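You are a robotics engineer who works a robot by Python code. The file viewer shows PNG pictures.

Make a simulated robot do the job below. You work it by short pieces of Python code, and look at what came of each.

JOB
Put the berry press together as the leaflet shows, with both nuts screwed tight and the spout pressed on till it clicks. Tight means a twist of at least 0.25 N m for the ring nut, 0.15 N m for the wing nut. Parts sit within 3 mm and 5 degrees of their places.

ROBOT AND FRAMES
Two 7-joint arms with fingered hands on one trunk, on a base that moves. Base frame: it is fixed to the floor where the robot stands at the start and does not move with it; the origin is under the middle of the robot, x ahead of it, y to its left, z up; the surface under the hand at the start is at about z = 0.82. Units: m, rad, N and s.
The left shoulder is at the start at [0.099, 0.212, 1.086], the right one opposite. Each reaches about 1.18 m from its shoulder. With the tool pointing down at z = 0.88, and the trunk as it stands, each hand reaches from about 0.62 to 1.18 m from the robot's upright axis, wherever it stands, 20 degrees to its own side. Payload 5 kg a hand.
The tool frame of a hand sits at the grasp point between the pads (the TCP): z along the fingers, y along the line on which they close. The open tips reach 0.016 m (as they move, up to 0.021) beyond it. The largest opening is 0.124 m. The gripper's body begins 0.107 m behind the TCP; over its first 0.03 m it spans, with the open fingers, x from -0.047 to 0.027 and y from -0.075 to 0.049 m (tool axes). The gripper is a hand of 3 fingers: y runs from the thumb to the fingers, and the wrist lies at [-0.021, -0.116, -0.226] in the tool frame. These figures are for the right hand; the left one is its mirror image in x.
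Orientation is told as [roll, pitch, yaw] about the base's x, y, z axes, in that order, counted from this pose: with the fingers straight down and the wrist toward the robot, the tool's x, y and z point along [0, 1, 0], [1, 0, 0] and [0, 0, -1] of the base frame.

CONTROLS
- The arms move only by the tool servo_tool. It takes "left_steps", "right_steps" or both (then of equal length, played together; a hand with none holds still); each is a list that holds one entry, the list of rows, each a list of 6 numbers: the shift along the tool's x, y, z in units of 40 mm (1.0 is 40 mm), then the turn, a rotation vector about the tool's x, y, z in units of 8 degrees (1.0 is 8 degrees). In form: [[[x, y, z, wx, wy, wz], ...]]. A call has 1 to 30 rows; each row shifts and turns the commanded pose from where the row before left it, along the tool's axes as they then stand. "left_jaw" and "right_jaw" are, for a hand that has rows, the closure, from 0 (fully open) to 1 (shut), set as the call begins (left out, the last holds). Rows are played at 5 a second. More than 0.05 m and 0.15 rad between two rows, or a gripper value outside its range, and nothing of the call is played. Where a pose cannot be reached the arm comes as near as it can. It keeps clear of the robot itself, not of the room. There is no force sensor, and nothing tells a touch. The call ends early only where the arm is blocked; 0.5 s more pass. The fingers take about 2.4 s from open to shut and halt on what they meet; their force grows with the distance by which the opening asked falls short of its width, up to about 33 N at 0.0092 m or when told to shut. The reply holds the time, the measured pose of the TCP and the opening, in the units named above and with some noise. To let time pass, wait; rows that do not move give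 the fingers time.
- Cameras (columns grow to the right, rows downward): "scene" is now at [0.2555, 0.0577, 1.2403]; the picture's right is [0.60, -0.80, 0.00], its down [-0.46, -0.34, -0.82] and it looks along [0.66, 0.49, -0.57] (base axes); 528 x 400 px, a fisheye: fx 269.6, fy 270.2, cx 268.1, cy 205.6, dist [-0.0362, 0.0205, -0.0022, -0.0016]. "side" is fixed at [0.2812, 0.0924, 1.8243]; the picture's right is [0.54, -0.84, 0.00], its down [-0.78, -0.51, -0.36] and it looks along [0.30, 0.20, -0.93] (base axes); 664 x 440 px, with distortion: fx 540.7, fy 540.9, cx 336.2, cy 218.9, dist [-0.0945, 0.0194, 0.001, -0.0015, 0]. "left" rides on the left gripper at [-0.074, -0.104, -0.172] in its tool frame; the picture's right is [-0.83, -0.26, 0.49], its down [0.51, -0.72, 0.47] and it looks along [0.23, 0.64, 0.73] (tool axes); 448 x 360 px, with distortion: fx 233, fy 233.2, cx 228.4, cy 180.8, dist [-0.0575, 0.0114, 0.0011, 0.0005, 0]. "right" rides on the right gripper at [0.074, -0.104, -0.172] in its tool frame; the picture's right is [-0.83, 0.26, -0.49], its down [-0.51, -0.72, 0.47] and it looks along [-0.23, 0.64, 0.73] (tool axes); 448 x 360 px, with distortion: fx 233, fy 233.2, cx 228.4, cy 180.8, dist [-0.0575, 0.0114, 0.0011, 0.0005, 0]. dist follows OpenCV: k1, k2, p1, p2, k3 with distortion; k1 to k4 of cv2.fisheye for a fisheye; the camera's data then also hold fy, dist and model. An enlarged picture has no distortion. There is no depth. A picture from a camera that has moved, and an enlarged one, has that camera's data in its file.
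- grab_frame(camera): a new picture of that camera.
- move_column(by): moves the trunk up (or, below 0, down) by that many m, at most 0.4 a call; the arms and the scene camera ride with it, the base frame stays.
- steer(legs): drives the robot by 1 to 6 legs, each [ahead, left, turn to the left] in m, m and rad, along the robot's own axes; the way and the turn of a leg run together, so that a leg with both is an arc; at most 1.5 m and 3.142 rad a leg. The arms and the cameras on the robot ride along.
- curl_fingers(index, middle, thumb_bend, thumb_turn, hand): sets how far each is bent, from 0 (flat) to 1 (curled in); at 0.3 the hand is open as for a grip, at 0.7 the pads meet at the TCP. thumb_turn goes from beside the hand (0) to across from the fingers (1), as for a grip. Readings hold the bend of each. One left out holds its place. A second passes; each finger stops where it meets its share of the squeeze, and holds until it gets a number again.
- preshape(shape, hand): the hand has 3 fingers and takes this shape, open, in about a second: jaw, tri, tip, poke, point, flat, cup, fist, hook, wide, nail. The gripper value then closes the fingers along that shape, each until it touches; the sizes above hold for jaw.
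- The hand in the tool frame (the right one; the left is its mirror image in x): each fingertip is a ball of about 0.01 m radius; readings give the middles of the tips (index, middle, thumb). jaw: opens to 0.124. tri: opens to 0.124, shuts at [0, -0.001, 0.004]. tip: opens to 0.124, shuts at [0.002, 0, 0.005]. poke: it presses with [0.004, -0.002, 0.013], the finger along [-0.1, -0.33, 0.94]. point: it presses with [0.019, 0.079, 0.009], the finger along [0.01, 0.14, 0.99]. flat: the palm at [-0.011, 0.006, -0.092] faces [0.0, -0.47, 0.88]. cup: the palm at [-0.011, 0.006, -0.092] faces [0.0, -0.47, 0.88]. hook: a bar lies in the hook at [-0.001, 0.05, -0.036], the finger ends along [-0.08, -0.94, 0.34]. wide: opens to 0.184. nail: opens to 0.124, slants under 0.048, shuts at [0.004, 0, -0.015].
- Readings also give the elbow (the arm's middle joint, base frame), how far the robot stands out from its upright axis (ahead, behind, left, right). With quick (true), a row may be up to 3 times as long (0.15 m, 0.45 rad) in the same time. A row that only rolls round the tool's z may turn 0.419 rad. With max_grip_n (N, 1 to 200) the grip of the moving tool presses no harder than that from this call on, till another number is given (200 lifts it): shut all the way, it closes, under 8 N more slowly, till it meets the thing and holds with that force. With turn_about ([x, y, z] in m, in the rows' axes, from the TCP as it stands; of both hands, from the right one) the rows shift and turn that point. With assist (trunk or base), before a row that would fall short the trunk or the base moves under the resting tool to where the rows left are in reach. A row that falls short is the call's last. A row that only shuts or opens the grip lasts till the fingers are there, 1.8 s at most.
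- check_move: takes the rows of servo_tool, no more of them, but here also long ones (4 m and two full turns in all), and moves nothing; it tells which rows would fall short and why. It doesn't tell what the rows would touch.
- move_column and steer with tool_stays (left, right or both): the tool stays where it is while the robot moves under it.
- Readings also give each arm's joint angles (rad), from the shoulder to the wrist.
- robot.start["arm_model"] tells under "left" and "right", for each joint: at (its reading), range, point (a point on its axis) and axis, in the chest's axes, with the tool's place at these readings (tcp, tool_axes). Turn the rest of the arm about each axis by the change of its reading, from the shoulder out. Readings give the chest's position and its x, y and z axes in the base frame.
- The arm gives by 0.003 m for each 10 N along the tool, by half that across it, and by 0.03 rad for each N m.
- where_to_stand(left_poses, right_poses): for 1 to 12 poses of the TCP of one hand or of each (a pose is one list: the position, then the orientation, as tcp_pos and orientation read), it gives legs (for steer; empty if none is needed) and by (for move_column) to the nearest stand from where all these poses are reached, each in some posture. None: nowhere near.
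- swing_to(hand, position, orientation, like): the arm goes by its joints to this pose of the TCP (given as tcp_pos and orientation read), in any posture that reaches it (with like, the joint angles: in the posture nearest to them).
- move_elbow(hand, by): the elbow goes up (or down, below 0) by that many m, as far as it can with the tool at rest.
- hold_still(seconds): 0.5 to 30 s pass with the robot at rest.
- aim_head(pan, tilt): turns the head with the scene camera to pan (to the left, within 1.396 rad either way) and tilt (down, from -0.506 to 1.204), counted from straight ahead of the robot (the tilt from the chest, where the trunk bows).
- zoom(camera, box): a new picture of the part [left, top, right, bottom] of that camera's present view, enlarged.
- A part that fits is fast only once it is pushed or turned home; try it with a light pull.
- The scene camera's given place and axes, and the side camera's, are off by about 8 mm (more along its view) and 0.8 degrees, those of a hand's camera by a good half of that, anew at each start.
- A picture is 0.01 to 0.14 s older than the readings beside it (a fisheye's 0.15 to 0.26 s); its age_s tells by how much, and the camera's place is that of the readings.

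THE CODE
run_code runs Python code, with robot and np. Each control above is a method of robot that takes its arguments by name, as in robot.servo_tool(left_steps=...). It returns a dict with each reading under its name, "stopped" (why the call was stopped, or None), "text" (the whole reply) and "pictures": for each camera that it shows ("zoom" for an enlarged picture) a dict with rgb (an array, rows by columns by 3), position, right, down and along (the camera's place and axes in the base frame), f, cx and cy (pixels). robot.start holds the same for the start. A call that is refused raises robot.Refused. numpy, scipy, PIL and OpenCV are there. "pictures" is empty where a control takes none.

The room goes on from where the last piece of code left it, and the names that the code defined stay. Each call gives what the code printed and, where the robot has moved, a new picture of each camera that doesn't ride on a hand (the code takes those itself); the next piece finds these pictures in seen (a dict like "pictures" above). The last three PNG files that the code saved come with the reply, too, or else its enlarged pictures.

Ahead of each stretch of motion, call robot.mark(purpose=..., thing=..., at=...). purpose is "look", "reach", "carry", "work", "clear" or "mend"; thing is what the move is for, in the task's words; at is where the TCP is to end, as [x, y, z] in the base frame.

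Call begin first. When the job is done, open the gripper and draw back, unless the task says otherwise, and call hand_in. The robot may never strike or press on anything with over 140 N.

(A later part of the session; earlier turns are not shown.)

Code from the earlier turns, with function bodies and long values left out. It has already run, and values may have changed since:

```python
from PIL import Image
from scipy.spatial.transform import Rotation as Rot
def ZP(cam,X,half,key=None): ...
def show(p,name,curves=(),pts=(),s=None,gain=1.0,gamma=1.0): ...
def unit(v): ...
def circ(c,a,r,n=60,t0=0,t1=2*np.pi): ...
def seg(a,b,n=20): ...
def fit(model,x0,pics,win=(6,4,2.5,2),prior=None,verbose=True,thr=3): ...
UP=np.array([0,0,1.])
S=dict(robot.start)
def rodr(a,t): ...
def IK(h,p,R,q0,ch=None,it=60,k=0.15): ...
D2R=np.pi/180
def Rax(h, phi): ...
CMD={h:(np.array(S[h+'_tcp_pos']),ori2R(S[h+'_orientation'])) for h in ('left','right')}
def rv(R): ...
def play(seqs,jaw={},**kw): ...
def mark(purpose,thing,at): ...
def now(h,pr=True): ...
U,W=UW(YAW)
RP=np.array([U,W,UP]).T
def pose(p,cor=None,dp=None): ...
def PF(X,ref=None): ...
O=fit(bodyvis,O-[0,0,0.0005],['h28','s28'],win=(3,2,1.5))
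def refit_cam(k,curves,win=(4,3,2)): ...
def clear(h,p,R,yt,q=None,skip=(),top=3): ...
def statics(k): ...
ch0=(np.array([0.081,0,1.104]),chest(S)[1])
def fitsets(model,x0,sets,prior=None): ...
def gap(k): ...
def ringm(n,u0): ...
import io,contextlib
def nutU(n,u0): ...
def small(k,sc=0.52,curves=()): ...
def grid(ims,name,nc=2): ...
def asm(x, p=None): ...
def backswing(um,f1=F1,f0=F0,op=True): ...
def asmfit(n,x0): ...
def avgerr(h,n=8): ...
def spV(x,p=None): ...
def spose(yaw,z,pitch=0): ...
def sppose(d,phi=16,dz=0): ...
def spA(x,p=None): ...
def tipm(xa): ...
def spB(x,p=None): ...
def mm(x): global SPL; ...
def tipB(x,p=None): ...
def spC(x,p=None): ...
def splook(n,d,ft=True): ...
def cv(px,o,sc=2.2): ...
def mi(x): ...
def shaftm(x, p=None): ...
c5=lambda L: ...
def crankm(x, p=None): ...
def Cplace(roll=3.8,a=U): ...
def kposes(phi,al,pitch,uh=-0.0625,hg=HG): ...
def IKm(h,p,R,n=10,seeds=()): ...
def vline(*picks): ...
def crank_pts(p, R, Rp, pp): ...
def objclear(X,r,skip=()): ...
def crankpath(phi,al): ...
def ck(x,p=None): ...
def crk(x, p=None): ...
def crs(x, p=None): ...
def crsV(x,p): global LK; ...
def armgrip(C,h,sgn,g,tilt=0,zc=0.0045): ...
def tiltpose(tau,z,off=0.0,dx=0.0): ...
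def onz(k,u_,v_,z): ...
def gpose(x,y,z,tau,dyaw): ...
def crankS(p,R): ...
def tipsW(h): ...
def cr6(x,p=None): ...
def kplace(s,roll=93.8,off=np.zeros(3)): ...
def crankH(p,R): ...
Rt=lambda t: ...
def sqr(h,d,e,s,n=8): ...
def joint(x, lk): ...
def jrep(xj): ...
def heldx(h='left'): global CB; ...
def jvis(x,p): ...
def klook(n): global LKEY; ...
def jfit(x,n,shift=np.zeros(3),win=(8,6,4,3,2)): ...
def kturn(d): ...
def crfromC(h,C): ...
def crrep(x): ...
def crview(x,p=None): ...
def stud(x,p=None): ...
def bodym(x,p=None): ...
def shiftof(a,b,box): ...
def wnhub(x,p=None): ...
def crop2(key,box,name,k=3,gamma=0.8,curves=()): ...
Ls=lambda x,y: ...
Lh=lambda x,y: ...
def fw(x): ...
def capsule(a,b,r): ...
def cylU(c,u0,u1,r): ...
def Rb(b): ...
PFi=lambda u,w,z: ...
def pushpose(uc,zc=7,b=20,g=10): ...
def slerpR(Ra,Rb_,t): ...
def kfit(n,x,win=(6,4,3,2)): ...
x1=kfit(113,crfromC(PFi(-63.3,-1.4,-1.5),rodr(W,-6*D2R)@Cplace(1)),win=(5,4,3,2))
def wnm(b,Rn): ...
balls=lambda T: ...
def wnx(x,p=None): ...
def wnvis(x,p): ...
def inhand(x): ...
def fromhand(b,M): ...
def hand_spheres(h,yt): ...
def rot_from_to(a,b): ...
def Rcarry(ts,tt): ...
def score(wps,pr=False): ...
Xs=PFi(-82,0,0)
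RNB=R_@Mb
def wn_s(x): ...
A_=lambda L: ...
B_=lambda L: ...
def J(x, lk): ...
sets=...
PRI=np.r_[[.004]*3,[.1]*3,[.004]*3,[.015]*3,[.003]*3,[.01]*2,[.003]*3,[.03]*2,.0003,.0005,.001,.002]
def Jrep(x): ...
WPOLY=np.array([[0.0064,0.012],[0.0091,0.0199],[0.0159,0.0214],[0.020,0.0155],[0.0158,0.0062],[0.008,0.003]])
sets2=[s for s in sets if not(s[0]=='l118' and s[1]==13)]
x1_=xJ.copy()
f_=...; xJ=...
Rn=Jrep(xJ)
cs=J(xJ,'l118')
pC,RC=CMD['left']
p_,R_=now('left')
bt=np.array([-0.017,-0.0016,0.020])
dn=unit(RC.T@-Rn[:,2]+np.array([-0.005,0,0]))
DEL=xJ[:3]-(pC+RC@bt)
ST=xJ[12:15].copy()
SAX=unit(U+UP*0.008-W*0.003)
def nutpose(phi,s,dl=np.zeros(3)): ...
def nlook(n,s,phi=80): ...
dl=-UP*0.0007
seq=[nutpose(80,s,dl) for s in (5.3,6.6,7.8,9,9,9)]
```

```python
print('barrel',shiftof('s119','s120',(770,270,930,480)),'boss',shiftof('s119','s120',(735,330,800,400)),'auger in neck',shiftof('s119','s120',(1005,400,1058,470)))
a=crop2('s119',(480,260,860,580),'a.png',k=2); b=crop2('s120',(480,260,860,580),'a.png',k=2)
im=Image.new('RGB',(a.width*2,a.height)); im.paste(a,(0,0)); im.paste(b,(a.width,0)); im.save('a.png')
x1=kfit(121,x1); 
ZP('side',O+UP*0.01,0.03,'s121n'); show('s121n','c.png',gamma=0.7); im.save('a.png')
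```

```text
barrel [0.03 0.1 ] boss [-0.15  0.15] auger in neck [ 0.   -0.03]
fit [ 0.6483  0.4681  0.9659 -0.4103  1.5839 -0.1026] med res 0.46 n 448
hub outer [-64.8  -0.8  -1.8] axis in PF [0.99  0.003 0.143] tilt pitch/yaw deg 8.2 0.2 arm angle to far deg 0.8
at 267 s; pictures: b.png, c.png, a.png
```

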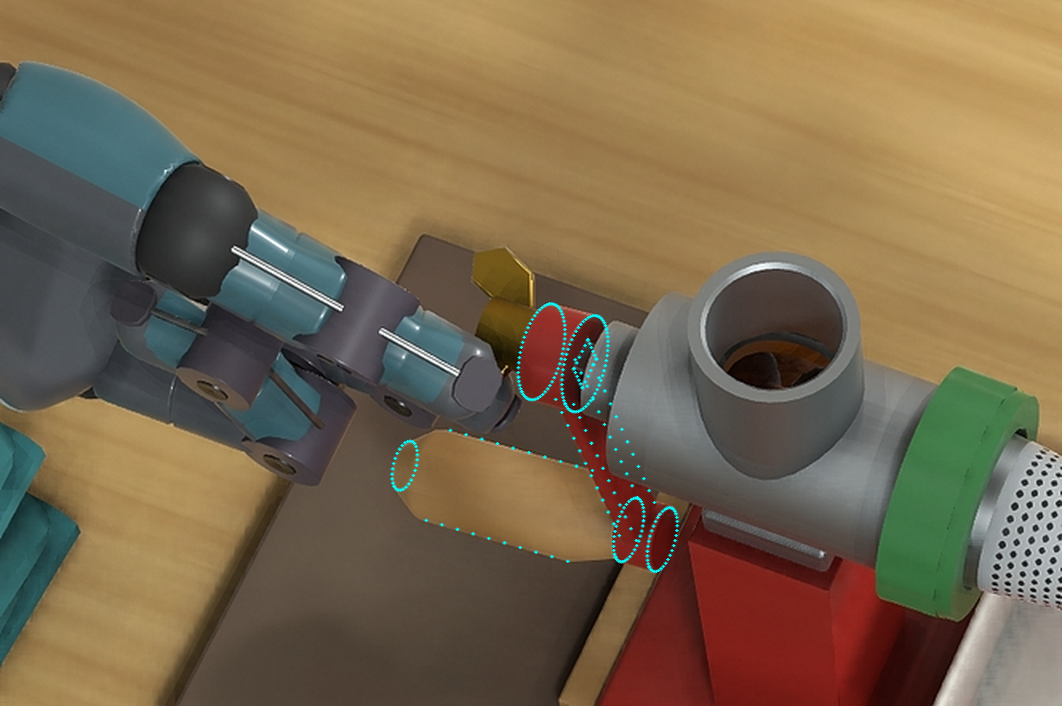

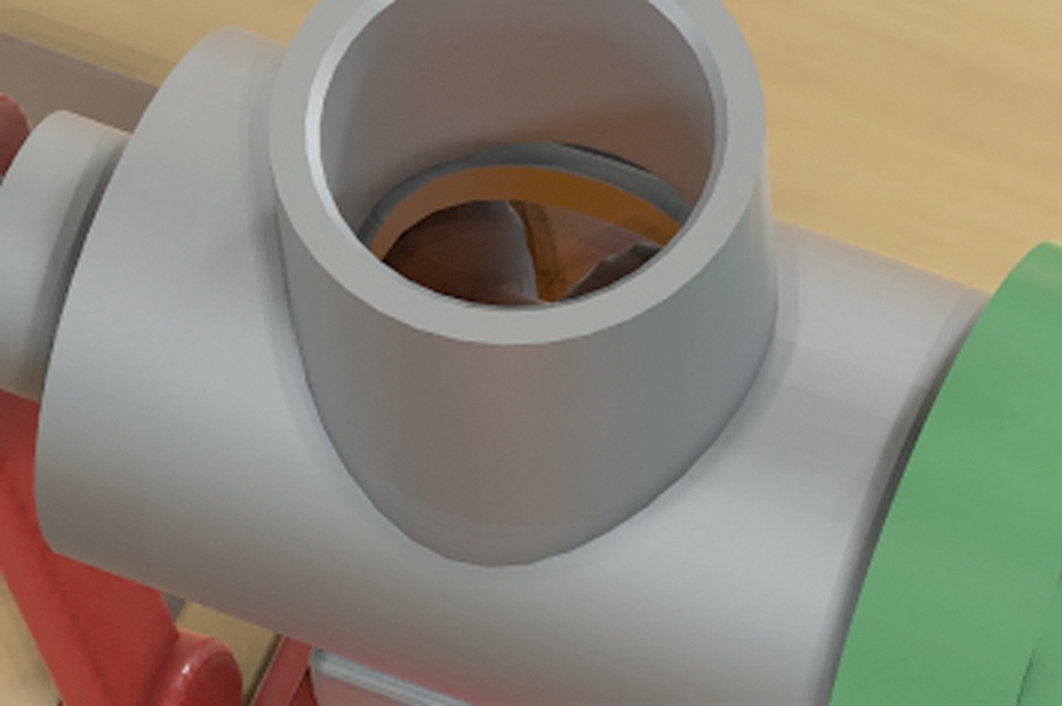

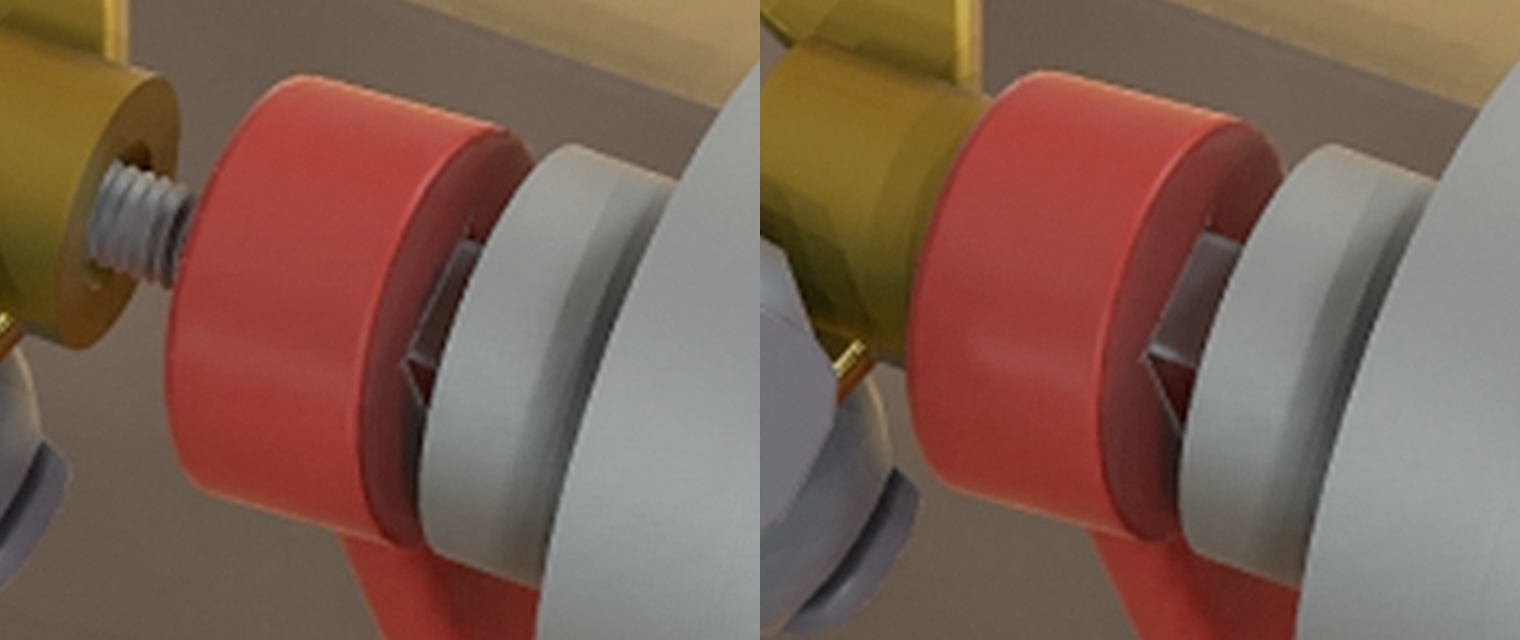

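```python
mark('work','wing nut',nutpose(40,13,dl)[0])
seq=[nutpose(80,s,dl) for s in (9.8,10.6,11.3,12,12,12)]
r=play({'left':seq},{}); avgerr('left',1); print(S['left_fingertips'])
x=nlook(122,12)
print('barrel',shiftof('s120','s122',(770,270,930,480)),'auger in neck',shiftof('s120','s122',(1005,400,1058,470)),'wing',shiftof('s120','s122',(450,170,620,280)),'thumb',shiftof('s120','s122',(400,400,540,540)))
```

```text
left t 268.3 tcp [0.628  0.48   0.9671] err mm [ 0.6 -0.9  1.7] rot deg [-0.07  0.08 -0.27] w 0.0001 q [-0.051, 1.468, 0.782, 1.738, 2.297, -1.323, 1.712] elbow [0.1044, 0.6901, 1.0487] chest [0.0838, 0.0006, 1.0957] [-0.0034, -0.0049, 0.0] stopped None
err in press frame mm/deg [ 0.32 -0.13  1.39  0.01 -0.04 -0.14] sd [0. 0. 0. 0. 0. 0.]
[[-0.0043, 0.0089, 0.0047], [0.014, -0.0034, -0.0709], [-0.0012, -0.0092, 0.0027]]
barrel [0.27 0.09] auger in neck [ 0.35 -0.01] wing [0.26 0.11] thumb [0.2  0.17]
at 268 s; pictures: scene, side, a.png, b.png, c.png
```

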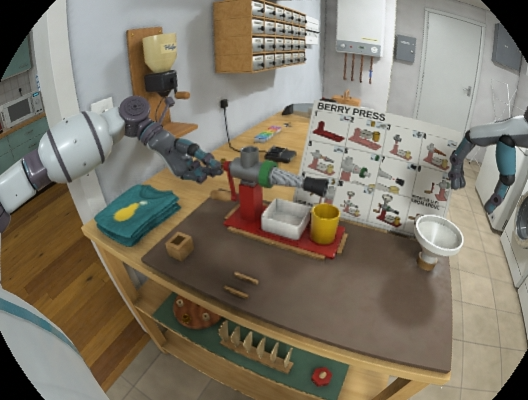

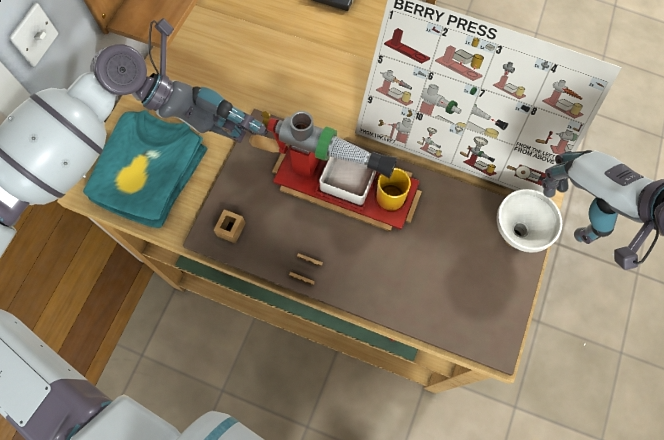

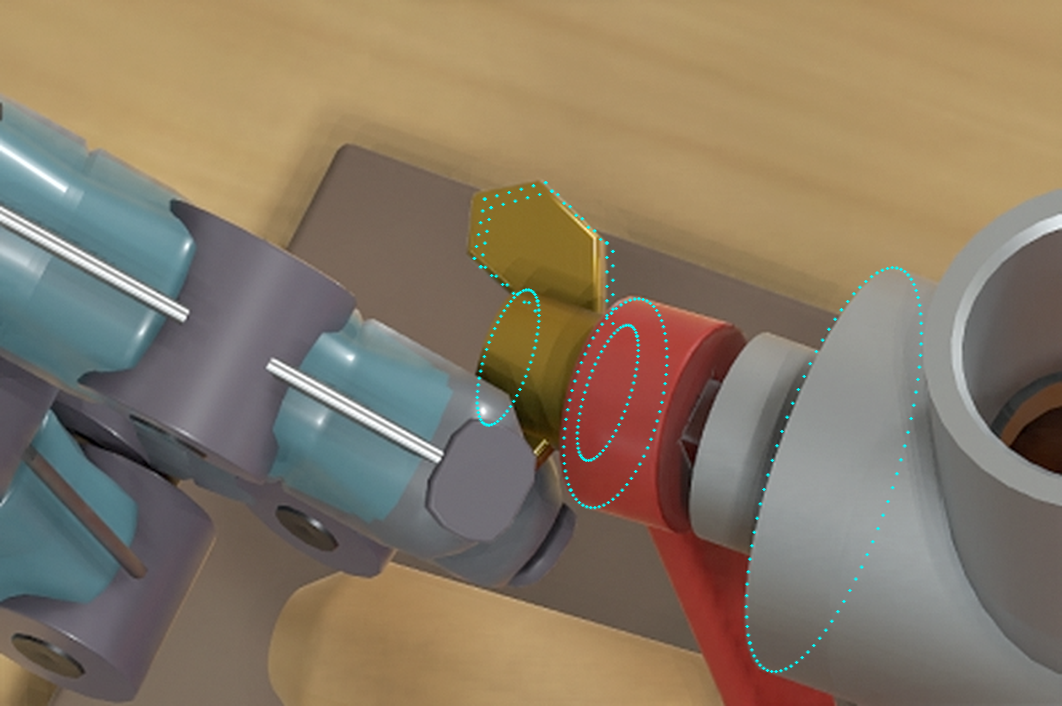

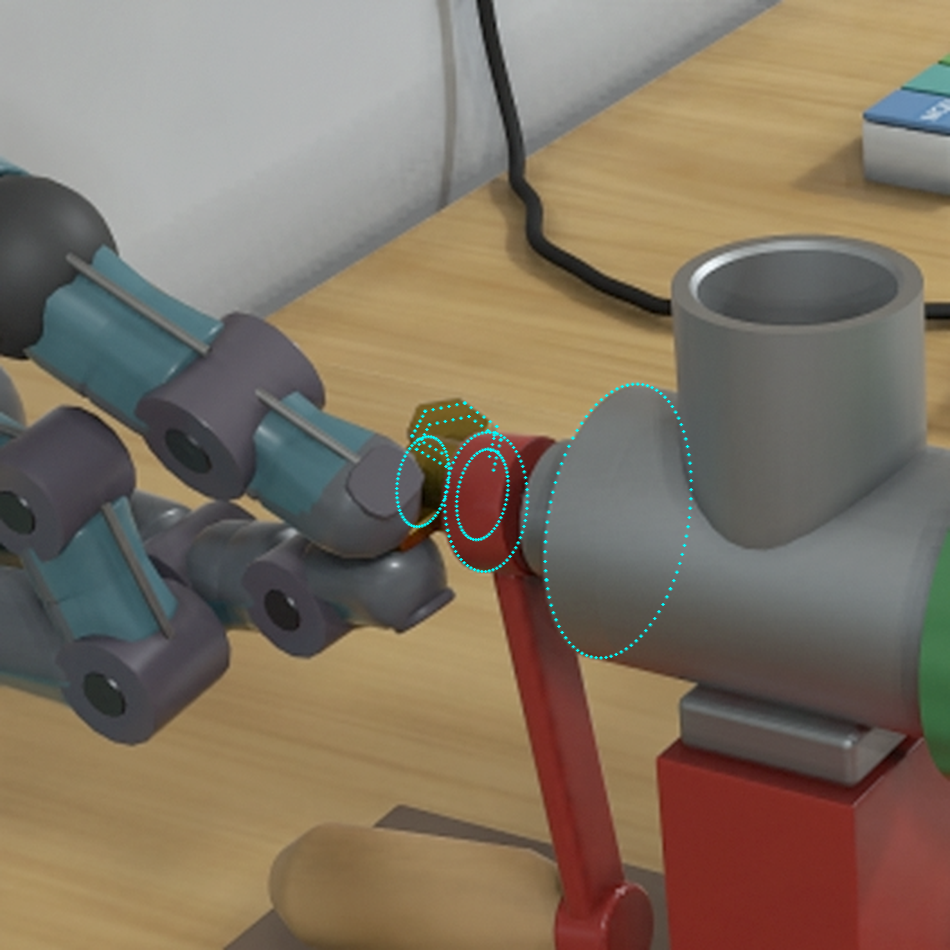

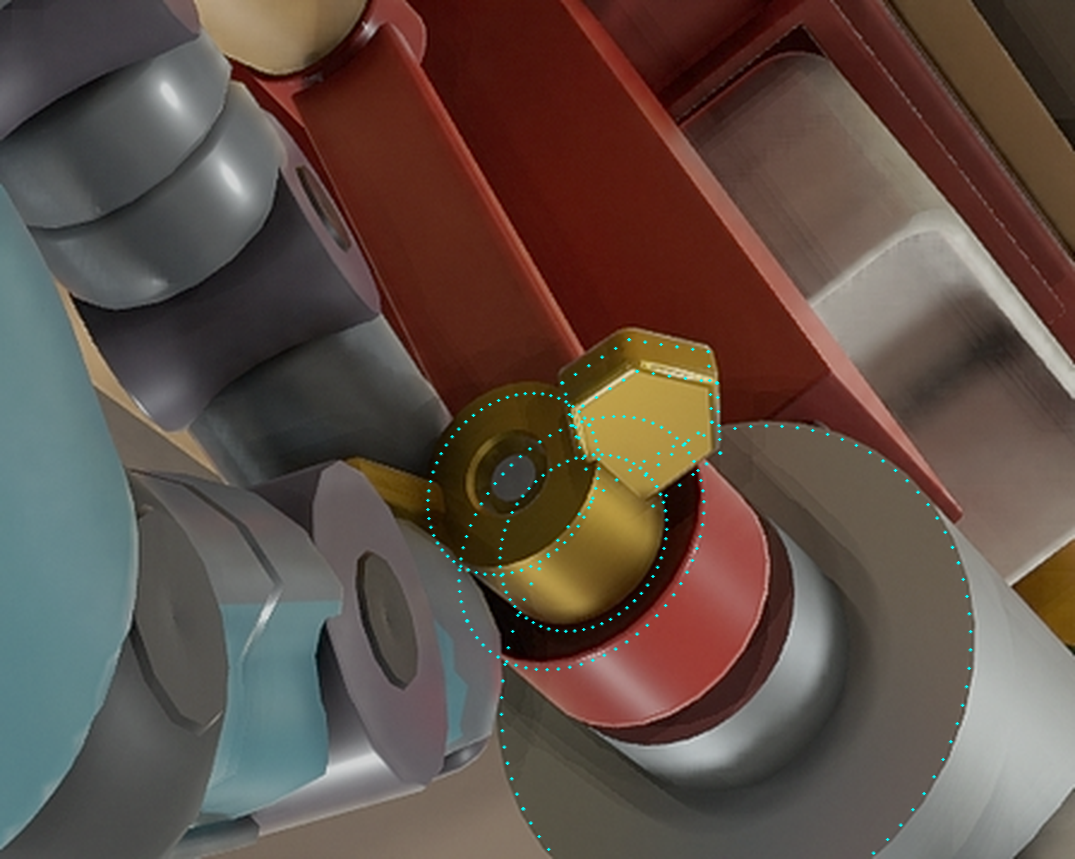

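```python
seq=[nutpose(80-d,12+0.8*min(1,d/12),dl) for d in (3,9,16,23,30,35,35,35)]
r=play({'left':seq},{}); avgerr('left',1); print(S['left_fingertips'])
print(clear('left',*CMD['left'],0.011,S['left_joint angles'],('shaft','khub','karm','boss','barrel'),4))
x=nlook(123,12.8,45)
```

```text
left t 270.0 tcp [0.6323 0.4806 0.9571] err mm [ 0.2 -0.3  0.8] rot deg [ 0.   -0.09 -0.35] w 0.0001 q [0.044, 1.241, 0.738, 1.878, 2.14, -0.991, 1.299] elbow [0.0478, 0.6734, 0.9578] chest [0.0838, 0.0008, 1.0957] [-0.0034, -0.0049, 0.0] stopped None
err in press frame mm/deg [ 0.73 -1.31  0.84 -0.02 -0.01 -0.17] sd [0. 0. 0. 0. 0. 0.]
[[-0.0043, 0.0089, 0.0047], [0.014, -0.0034, -0.0709], [-0.0012, -0.0092, 0.0027]]
[(14, 'knob', 'mid0'), (47, 'cloth', 'palm0'), (47, 'neck', 'thumb3'), (48, 'post', 'idx2')]
at 270 s; pictures: scene, side, a.png, b.png, c.png
```

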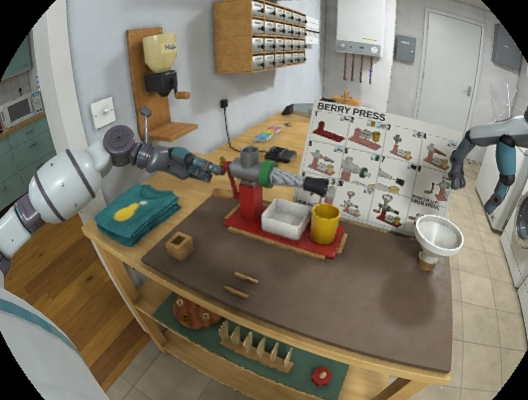

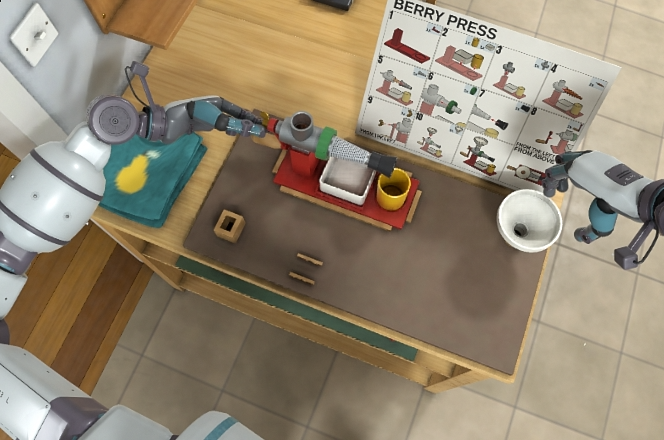

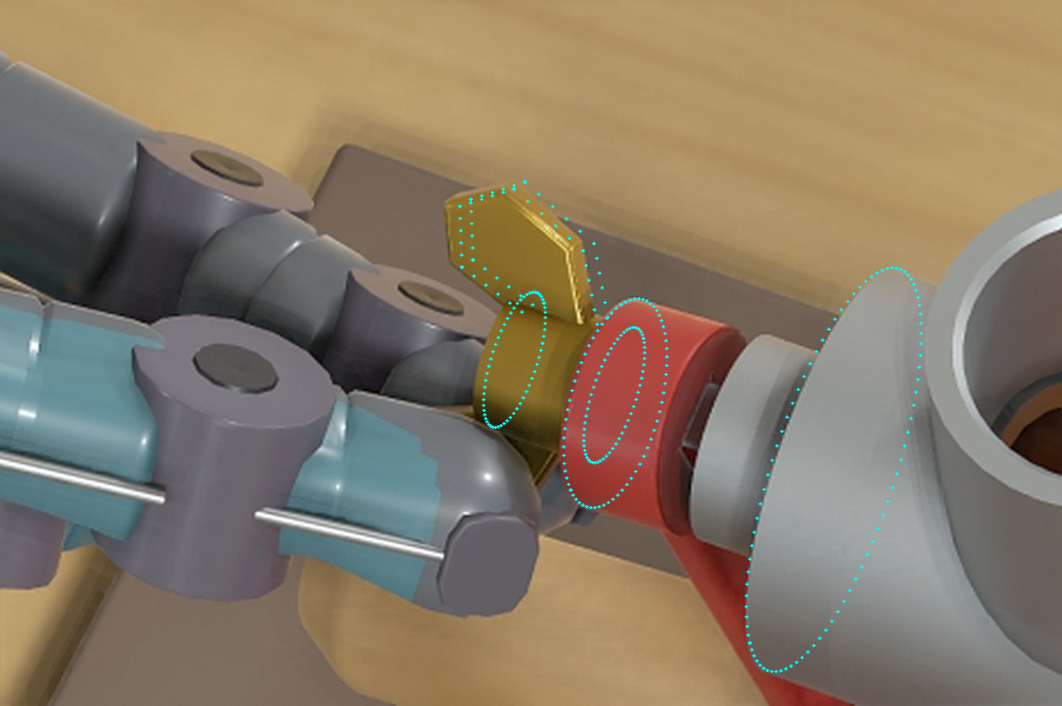

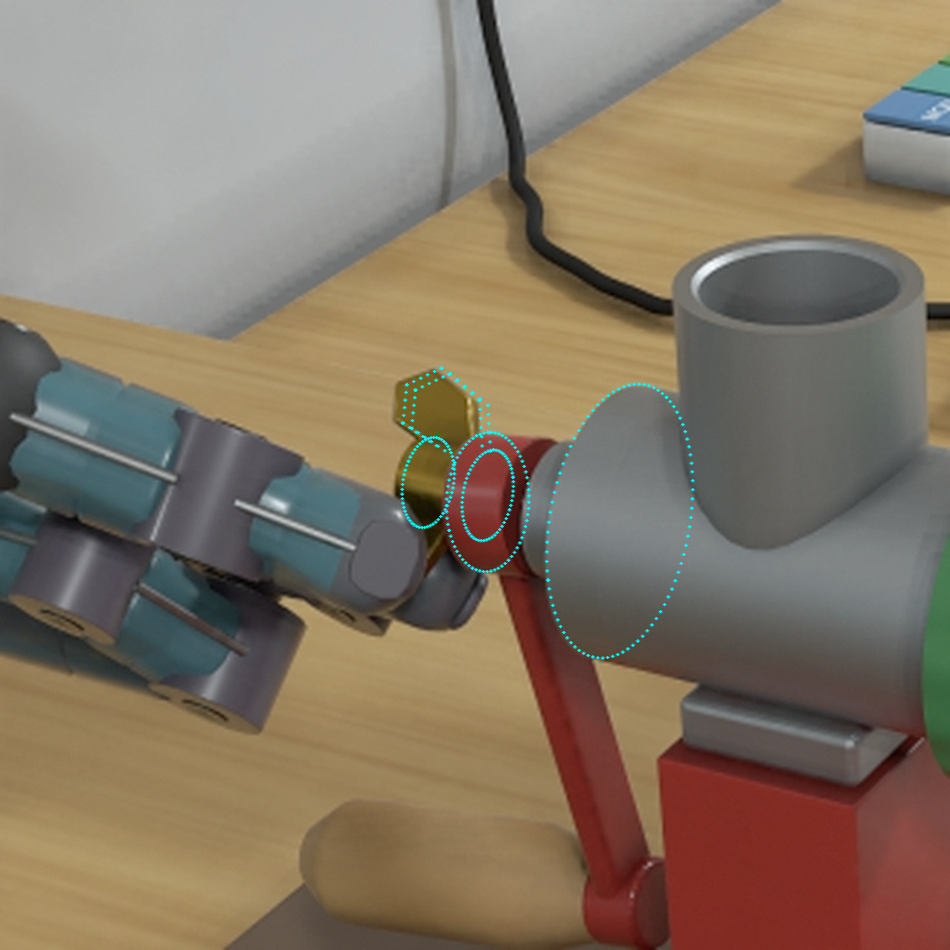

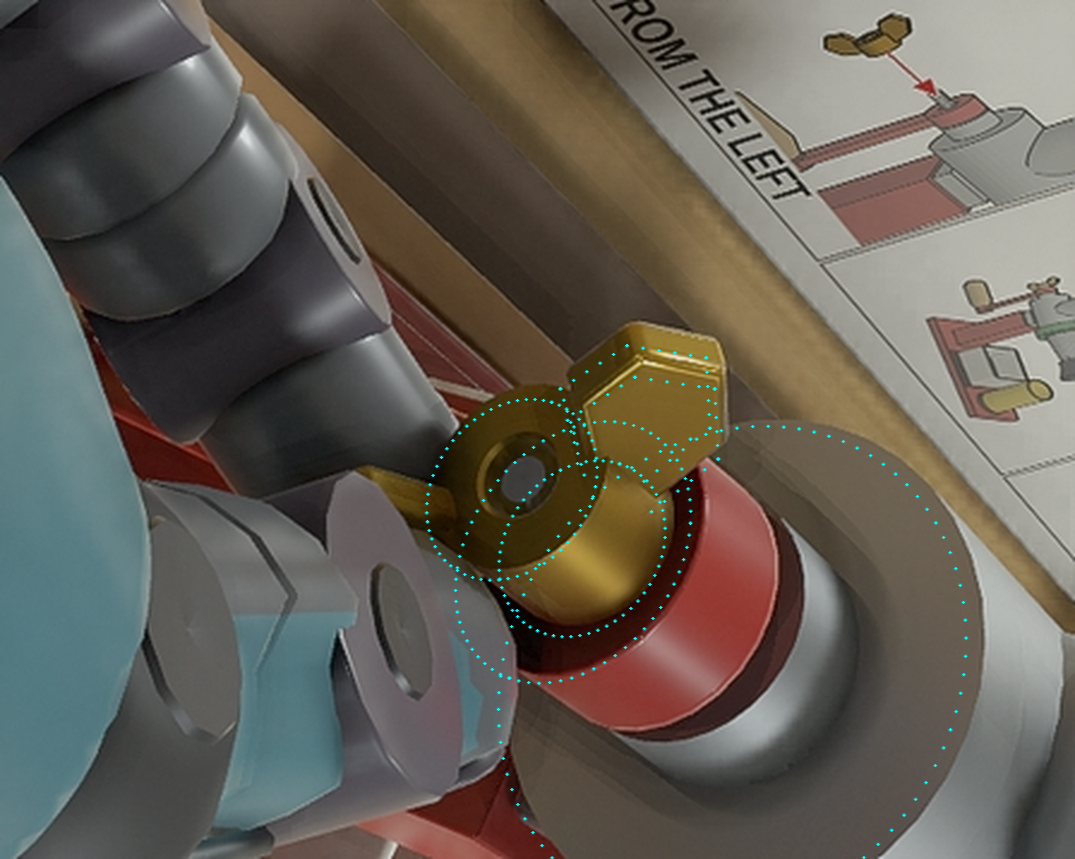

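```python
Cg=rodr(U,8*D2R)@rodr(W,-6.5*D2R)@Cplace(0)
x1=kfit(124,crfromC(PFi(-63.3,-0.8,-1.5),Cg))
def nutvis(x,p):
    b=np.array(x[:3]); Rn_=Rot.from_rotvec(x[3:6]).as_matrix()@RNB; e,n,a=Rn_.T; o=pose(p)[0]
    v=RNV.T@unit(o-ST); out=[]
    s=1 if v[1]>0 else -1
    out.append(np.concatenate([seg(b-e*p_[0]+a*p_[1]+n*s*0.0016,b-e*q[0]+a*q[1]+n*s*0.0016,8) for p_,q in zip(WPOLY[:-1],WPOLY[1:])]))
    if p['cam']=='left': out+=[circ(b+a*0.0123,a,0.008,50),circ(b+a*0.0123,a,0.0037,24)]
    else:
        t0=np.arctan2(v[1],v[0]); t=t0+np.linspace(-0.9,0.9,16); out.append(b+a*0.0123+0.008*(np.outer(np.cos(t),e)+np.outer(np.sin(t),n)))
    return out
def nutfit(keys,x0,win=(8,6,4,3,2)):
    global RNV
    RNV=Rot.from_rotvec(x0[3:6]).as_matrix()@RNB
    y=fit(nutvis,x0[:6],keys,win=win,prior=[.001]*3+[.05]*3); R_=Rot.from_rotvec(y[3:6]).as_matrix()@RNB
    print('nut face rel. tip',PF(y[:3],ST),'axis deg',np.round(np.arcsin((-R_[:,2]@RP)[1:])/D2R,1),'wing angle',round(np.arctan2(-R_[:,0]@UP,-R_[:,0]@W)/D2R,1)); return y
y0=x[:6].copy(); y0[:3]-=U*0.0012
y=nutfit(['s123','h123'],y0)
show('s123','c.png',wnx(y),gamma=0.8)
q=S['left_joint angles']
for phi in range(40,-11,-10):
    p,R=nutpose(phi,12.8,dl); q,e,m,pts=IK('left',p,R,q,ch0,it=10,k=0.012); print(phi,round(m,2),np.round(pts[3],2),clear('left',p,R,0.011,q,('shaft','khub','karm','boss','barrel','neck','post'),3))
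```

```text
fit [ 0.6484  0.4672  0.966  -0.3671  1.4873 -0.0836] med res 0.46 n 440
hub outer [-63.9  -0.9  -1.8] axis in PF [ 0.993 -0.008  0.118] tilt pitch/yaw deg 6.8 -0.5 arm angle to far deg 6.7
fit [ 0.6485  0.4679  0.9678  0.023  -0.5336 -0.0274] med res 0.48 n 112
nut face rel. tip [11.9 -0.4  0.8] axis deg [-2.3  4.3] wing angle 54.1
40 0.63 [0.04 0.67 0.95] [(14, 'knob', 'mid0'), (47, 'cloth', 'palm0'), (76, 'mat', 'mid0')]
30 0.62 [0.04 0.66 0.92] [(17, 'knob', 'mid0'), (41, 'cloth', 'fore0.16'), (78, 'mat', 'mid0')]
20 0.63 [0.03 0.64 0.88] [(16, 'cloth', 'fore0.16'), (22, 'knob', 'mid0'), (57, 'table', 'fore0.16')]
10 0.64 [0.04 0.62 0.84] [(-13, 'cloth', 'fore0.13'), (28, 'knob', 'mid1'), (28, 'table', 'fore0.16')]
0 0.67 [0.06 0.59 0.8 ] [(-43, 'cloth', 'fore0.13'), (-2, 'table', 'fore0.16'), (31, 'knob', 'mid1')]
-10 0.65 [0.08 0.56 0.76] [(-71, 'cloth', 'fore0.13'), (-32, 'table', 'fore0.16'), (31, 'knob', 'mid1')]
at 270 s; pictures: a.png, b.png, c.png
```

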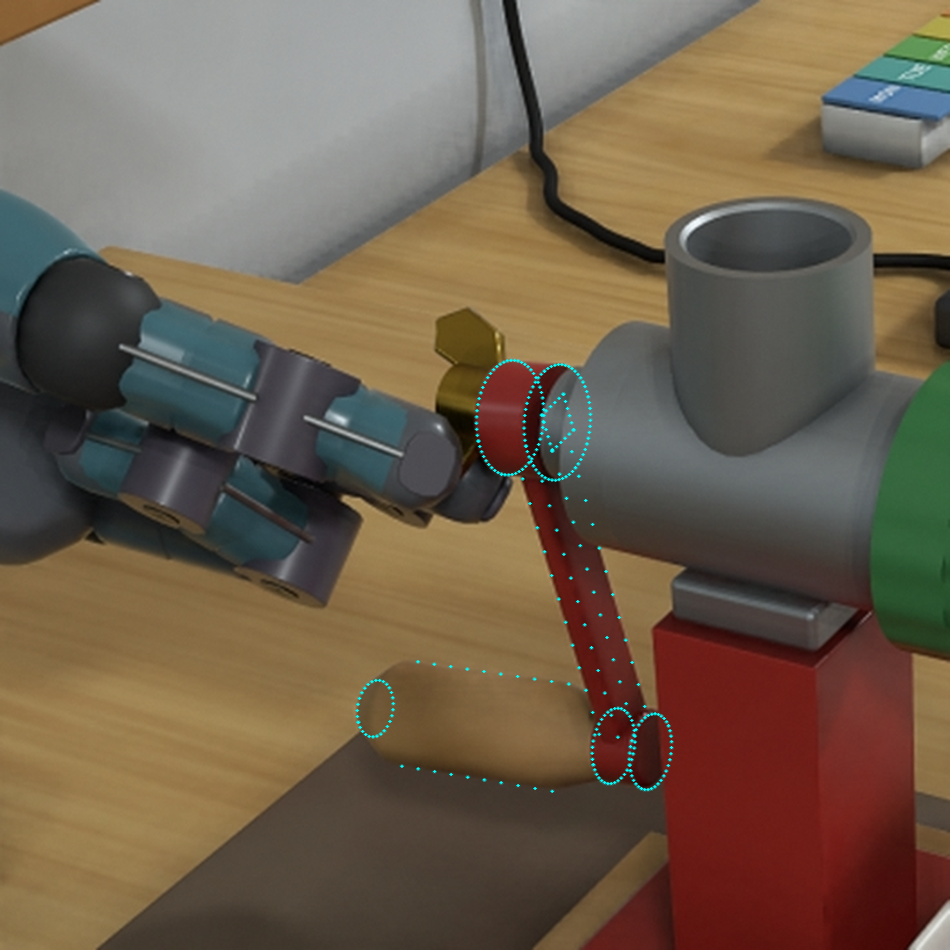

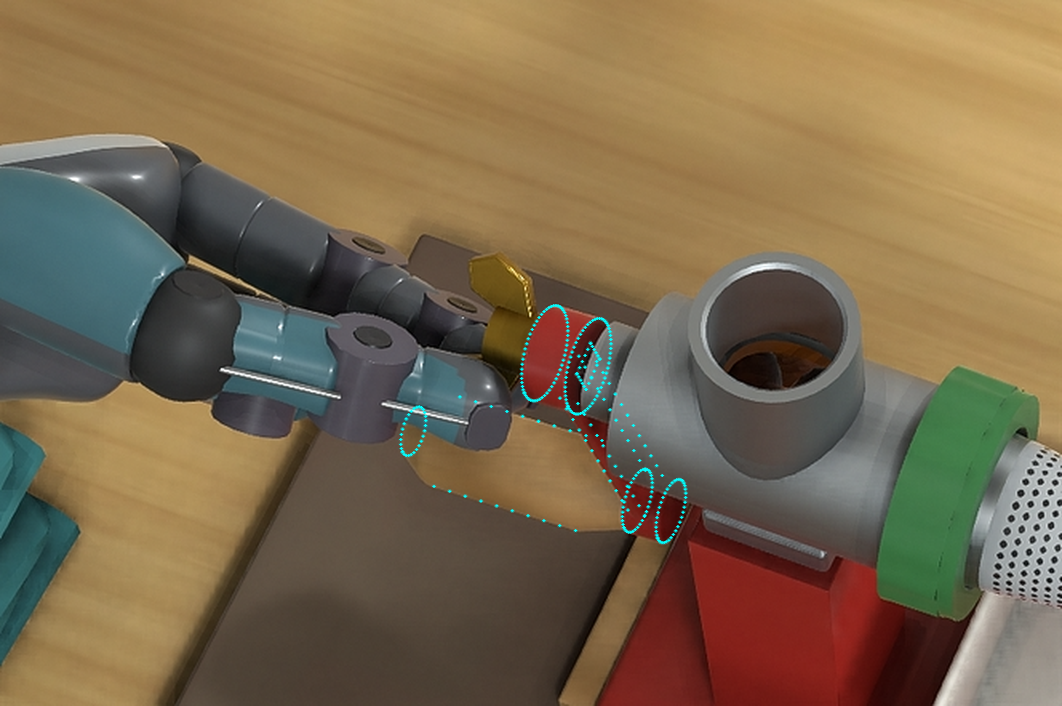

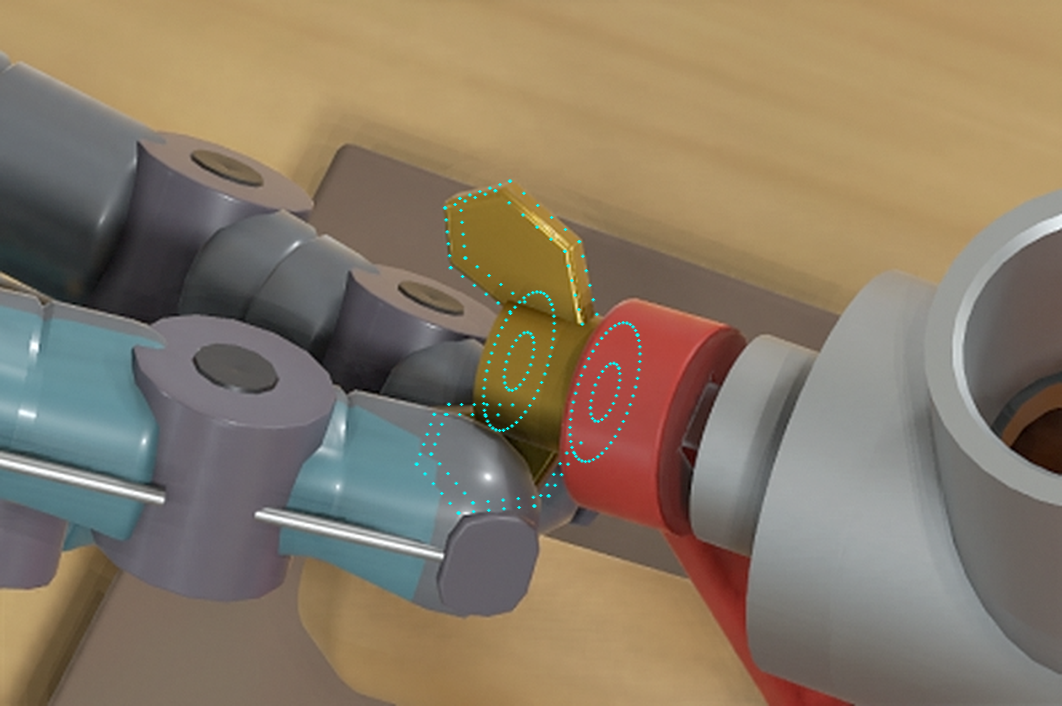

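```python
seq=[nutpose(ph,12.6,dl) for ph in (42,37,32,29,29)]
r=play({'left':seq},{}); avgerr('left',1)
print(clear('left',*CMD['left'],0.011,S['left_joint angles'],('shaft','khub','karm','boss','barrel'),3))
x=nlook(125,11.5,29)
seq=[nutpose(29,s,dl) for s in (11.2,9.8,9.2,9.2)]
r=play({'left':seq},{}); avgerr('left',1)
x=nlook(126,11.5,29)
def pair(k1,k2,box,k=2,gamma=0.7):
    a=crop2(k1,box,'t.png',k=k,gamma=gamma); b=crop2(k2,box,'t.png',k=k,gamma=gamma); im=Image.new('RGB',(a.width*2,a.height)); im.paste(a,(0,0)); im.paste(b,(a.width,0)); return im
i1=pair('s125','s126',(400,160,780,580)); i2=pair('l125','l126',(380,300,760,700)); i3=pair('h125','h126',(360,340,600,620),k=3)
i1.save('a.png'); i2.save('b.png'); i3.save('c.png')
```

```text
left t 271.3 tcp [0.6367 0.4818 0.9547] err mm [1.  0.  1.3] rot deg [ 0.09 -0.14 -0.17] w 0.0001 q [0.14, 1.134, 0.663, 1.897, 2.131, -0.871, 1.04] elbow [0.0377, 0.6545, 0.9103] chest [0.0839, 0.0008, 1.0957] [-0.0034, -0.0049, 0.0] stopped None
err in press frame mm/deg [ 0.25 -0.91  0.86  0.04  0.18 -0.27] sd [0. 0. 0. 0. 0. 0.]
[(17, 'knob', 'mid0'), (46, 'cloth', 'fore0.16'), (46, 'post', 'thumb3')]
left t 272.2 tcp [0.6369 0.4845 0.9553] err mm [ 1.8 -0.6  1.9] rot deg [ 0.06 -0.03 -0.29] w 0.0001 q [0.141, 1.133, 0.665, 1.892, 2.133, -0.878, 1.037] elbow [0.0391, 0.6559, 0.91] chest [0.0838, 0.0003, 1.0957] [-0.0034, -0.0049, 0.0] stopped None
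err in press frame mm/deg [ 1.6   0.02  1.3  -0.14  0.14 -0.23] sd [0. 0. 0. 0. 0. 0.]
at 272 s; pictures: scene, side, a.png, b.png, c.png
```

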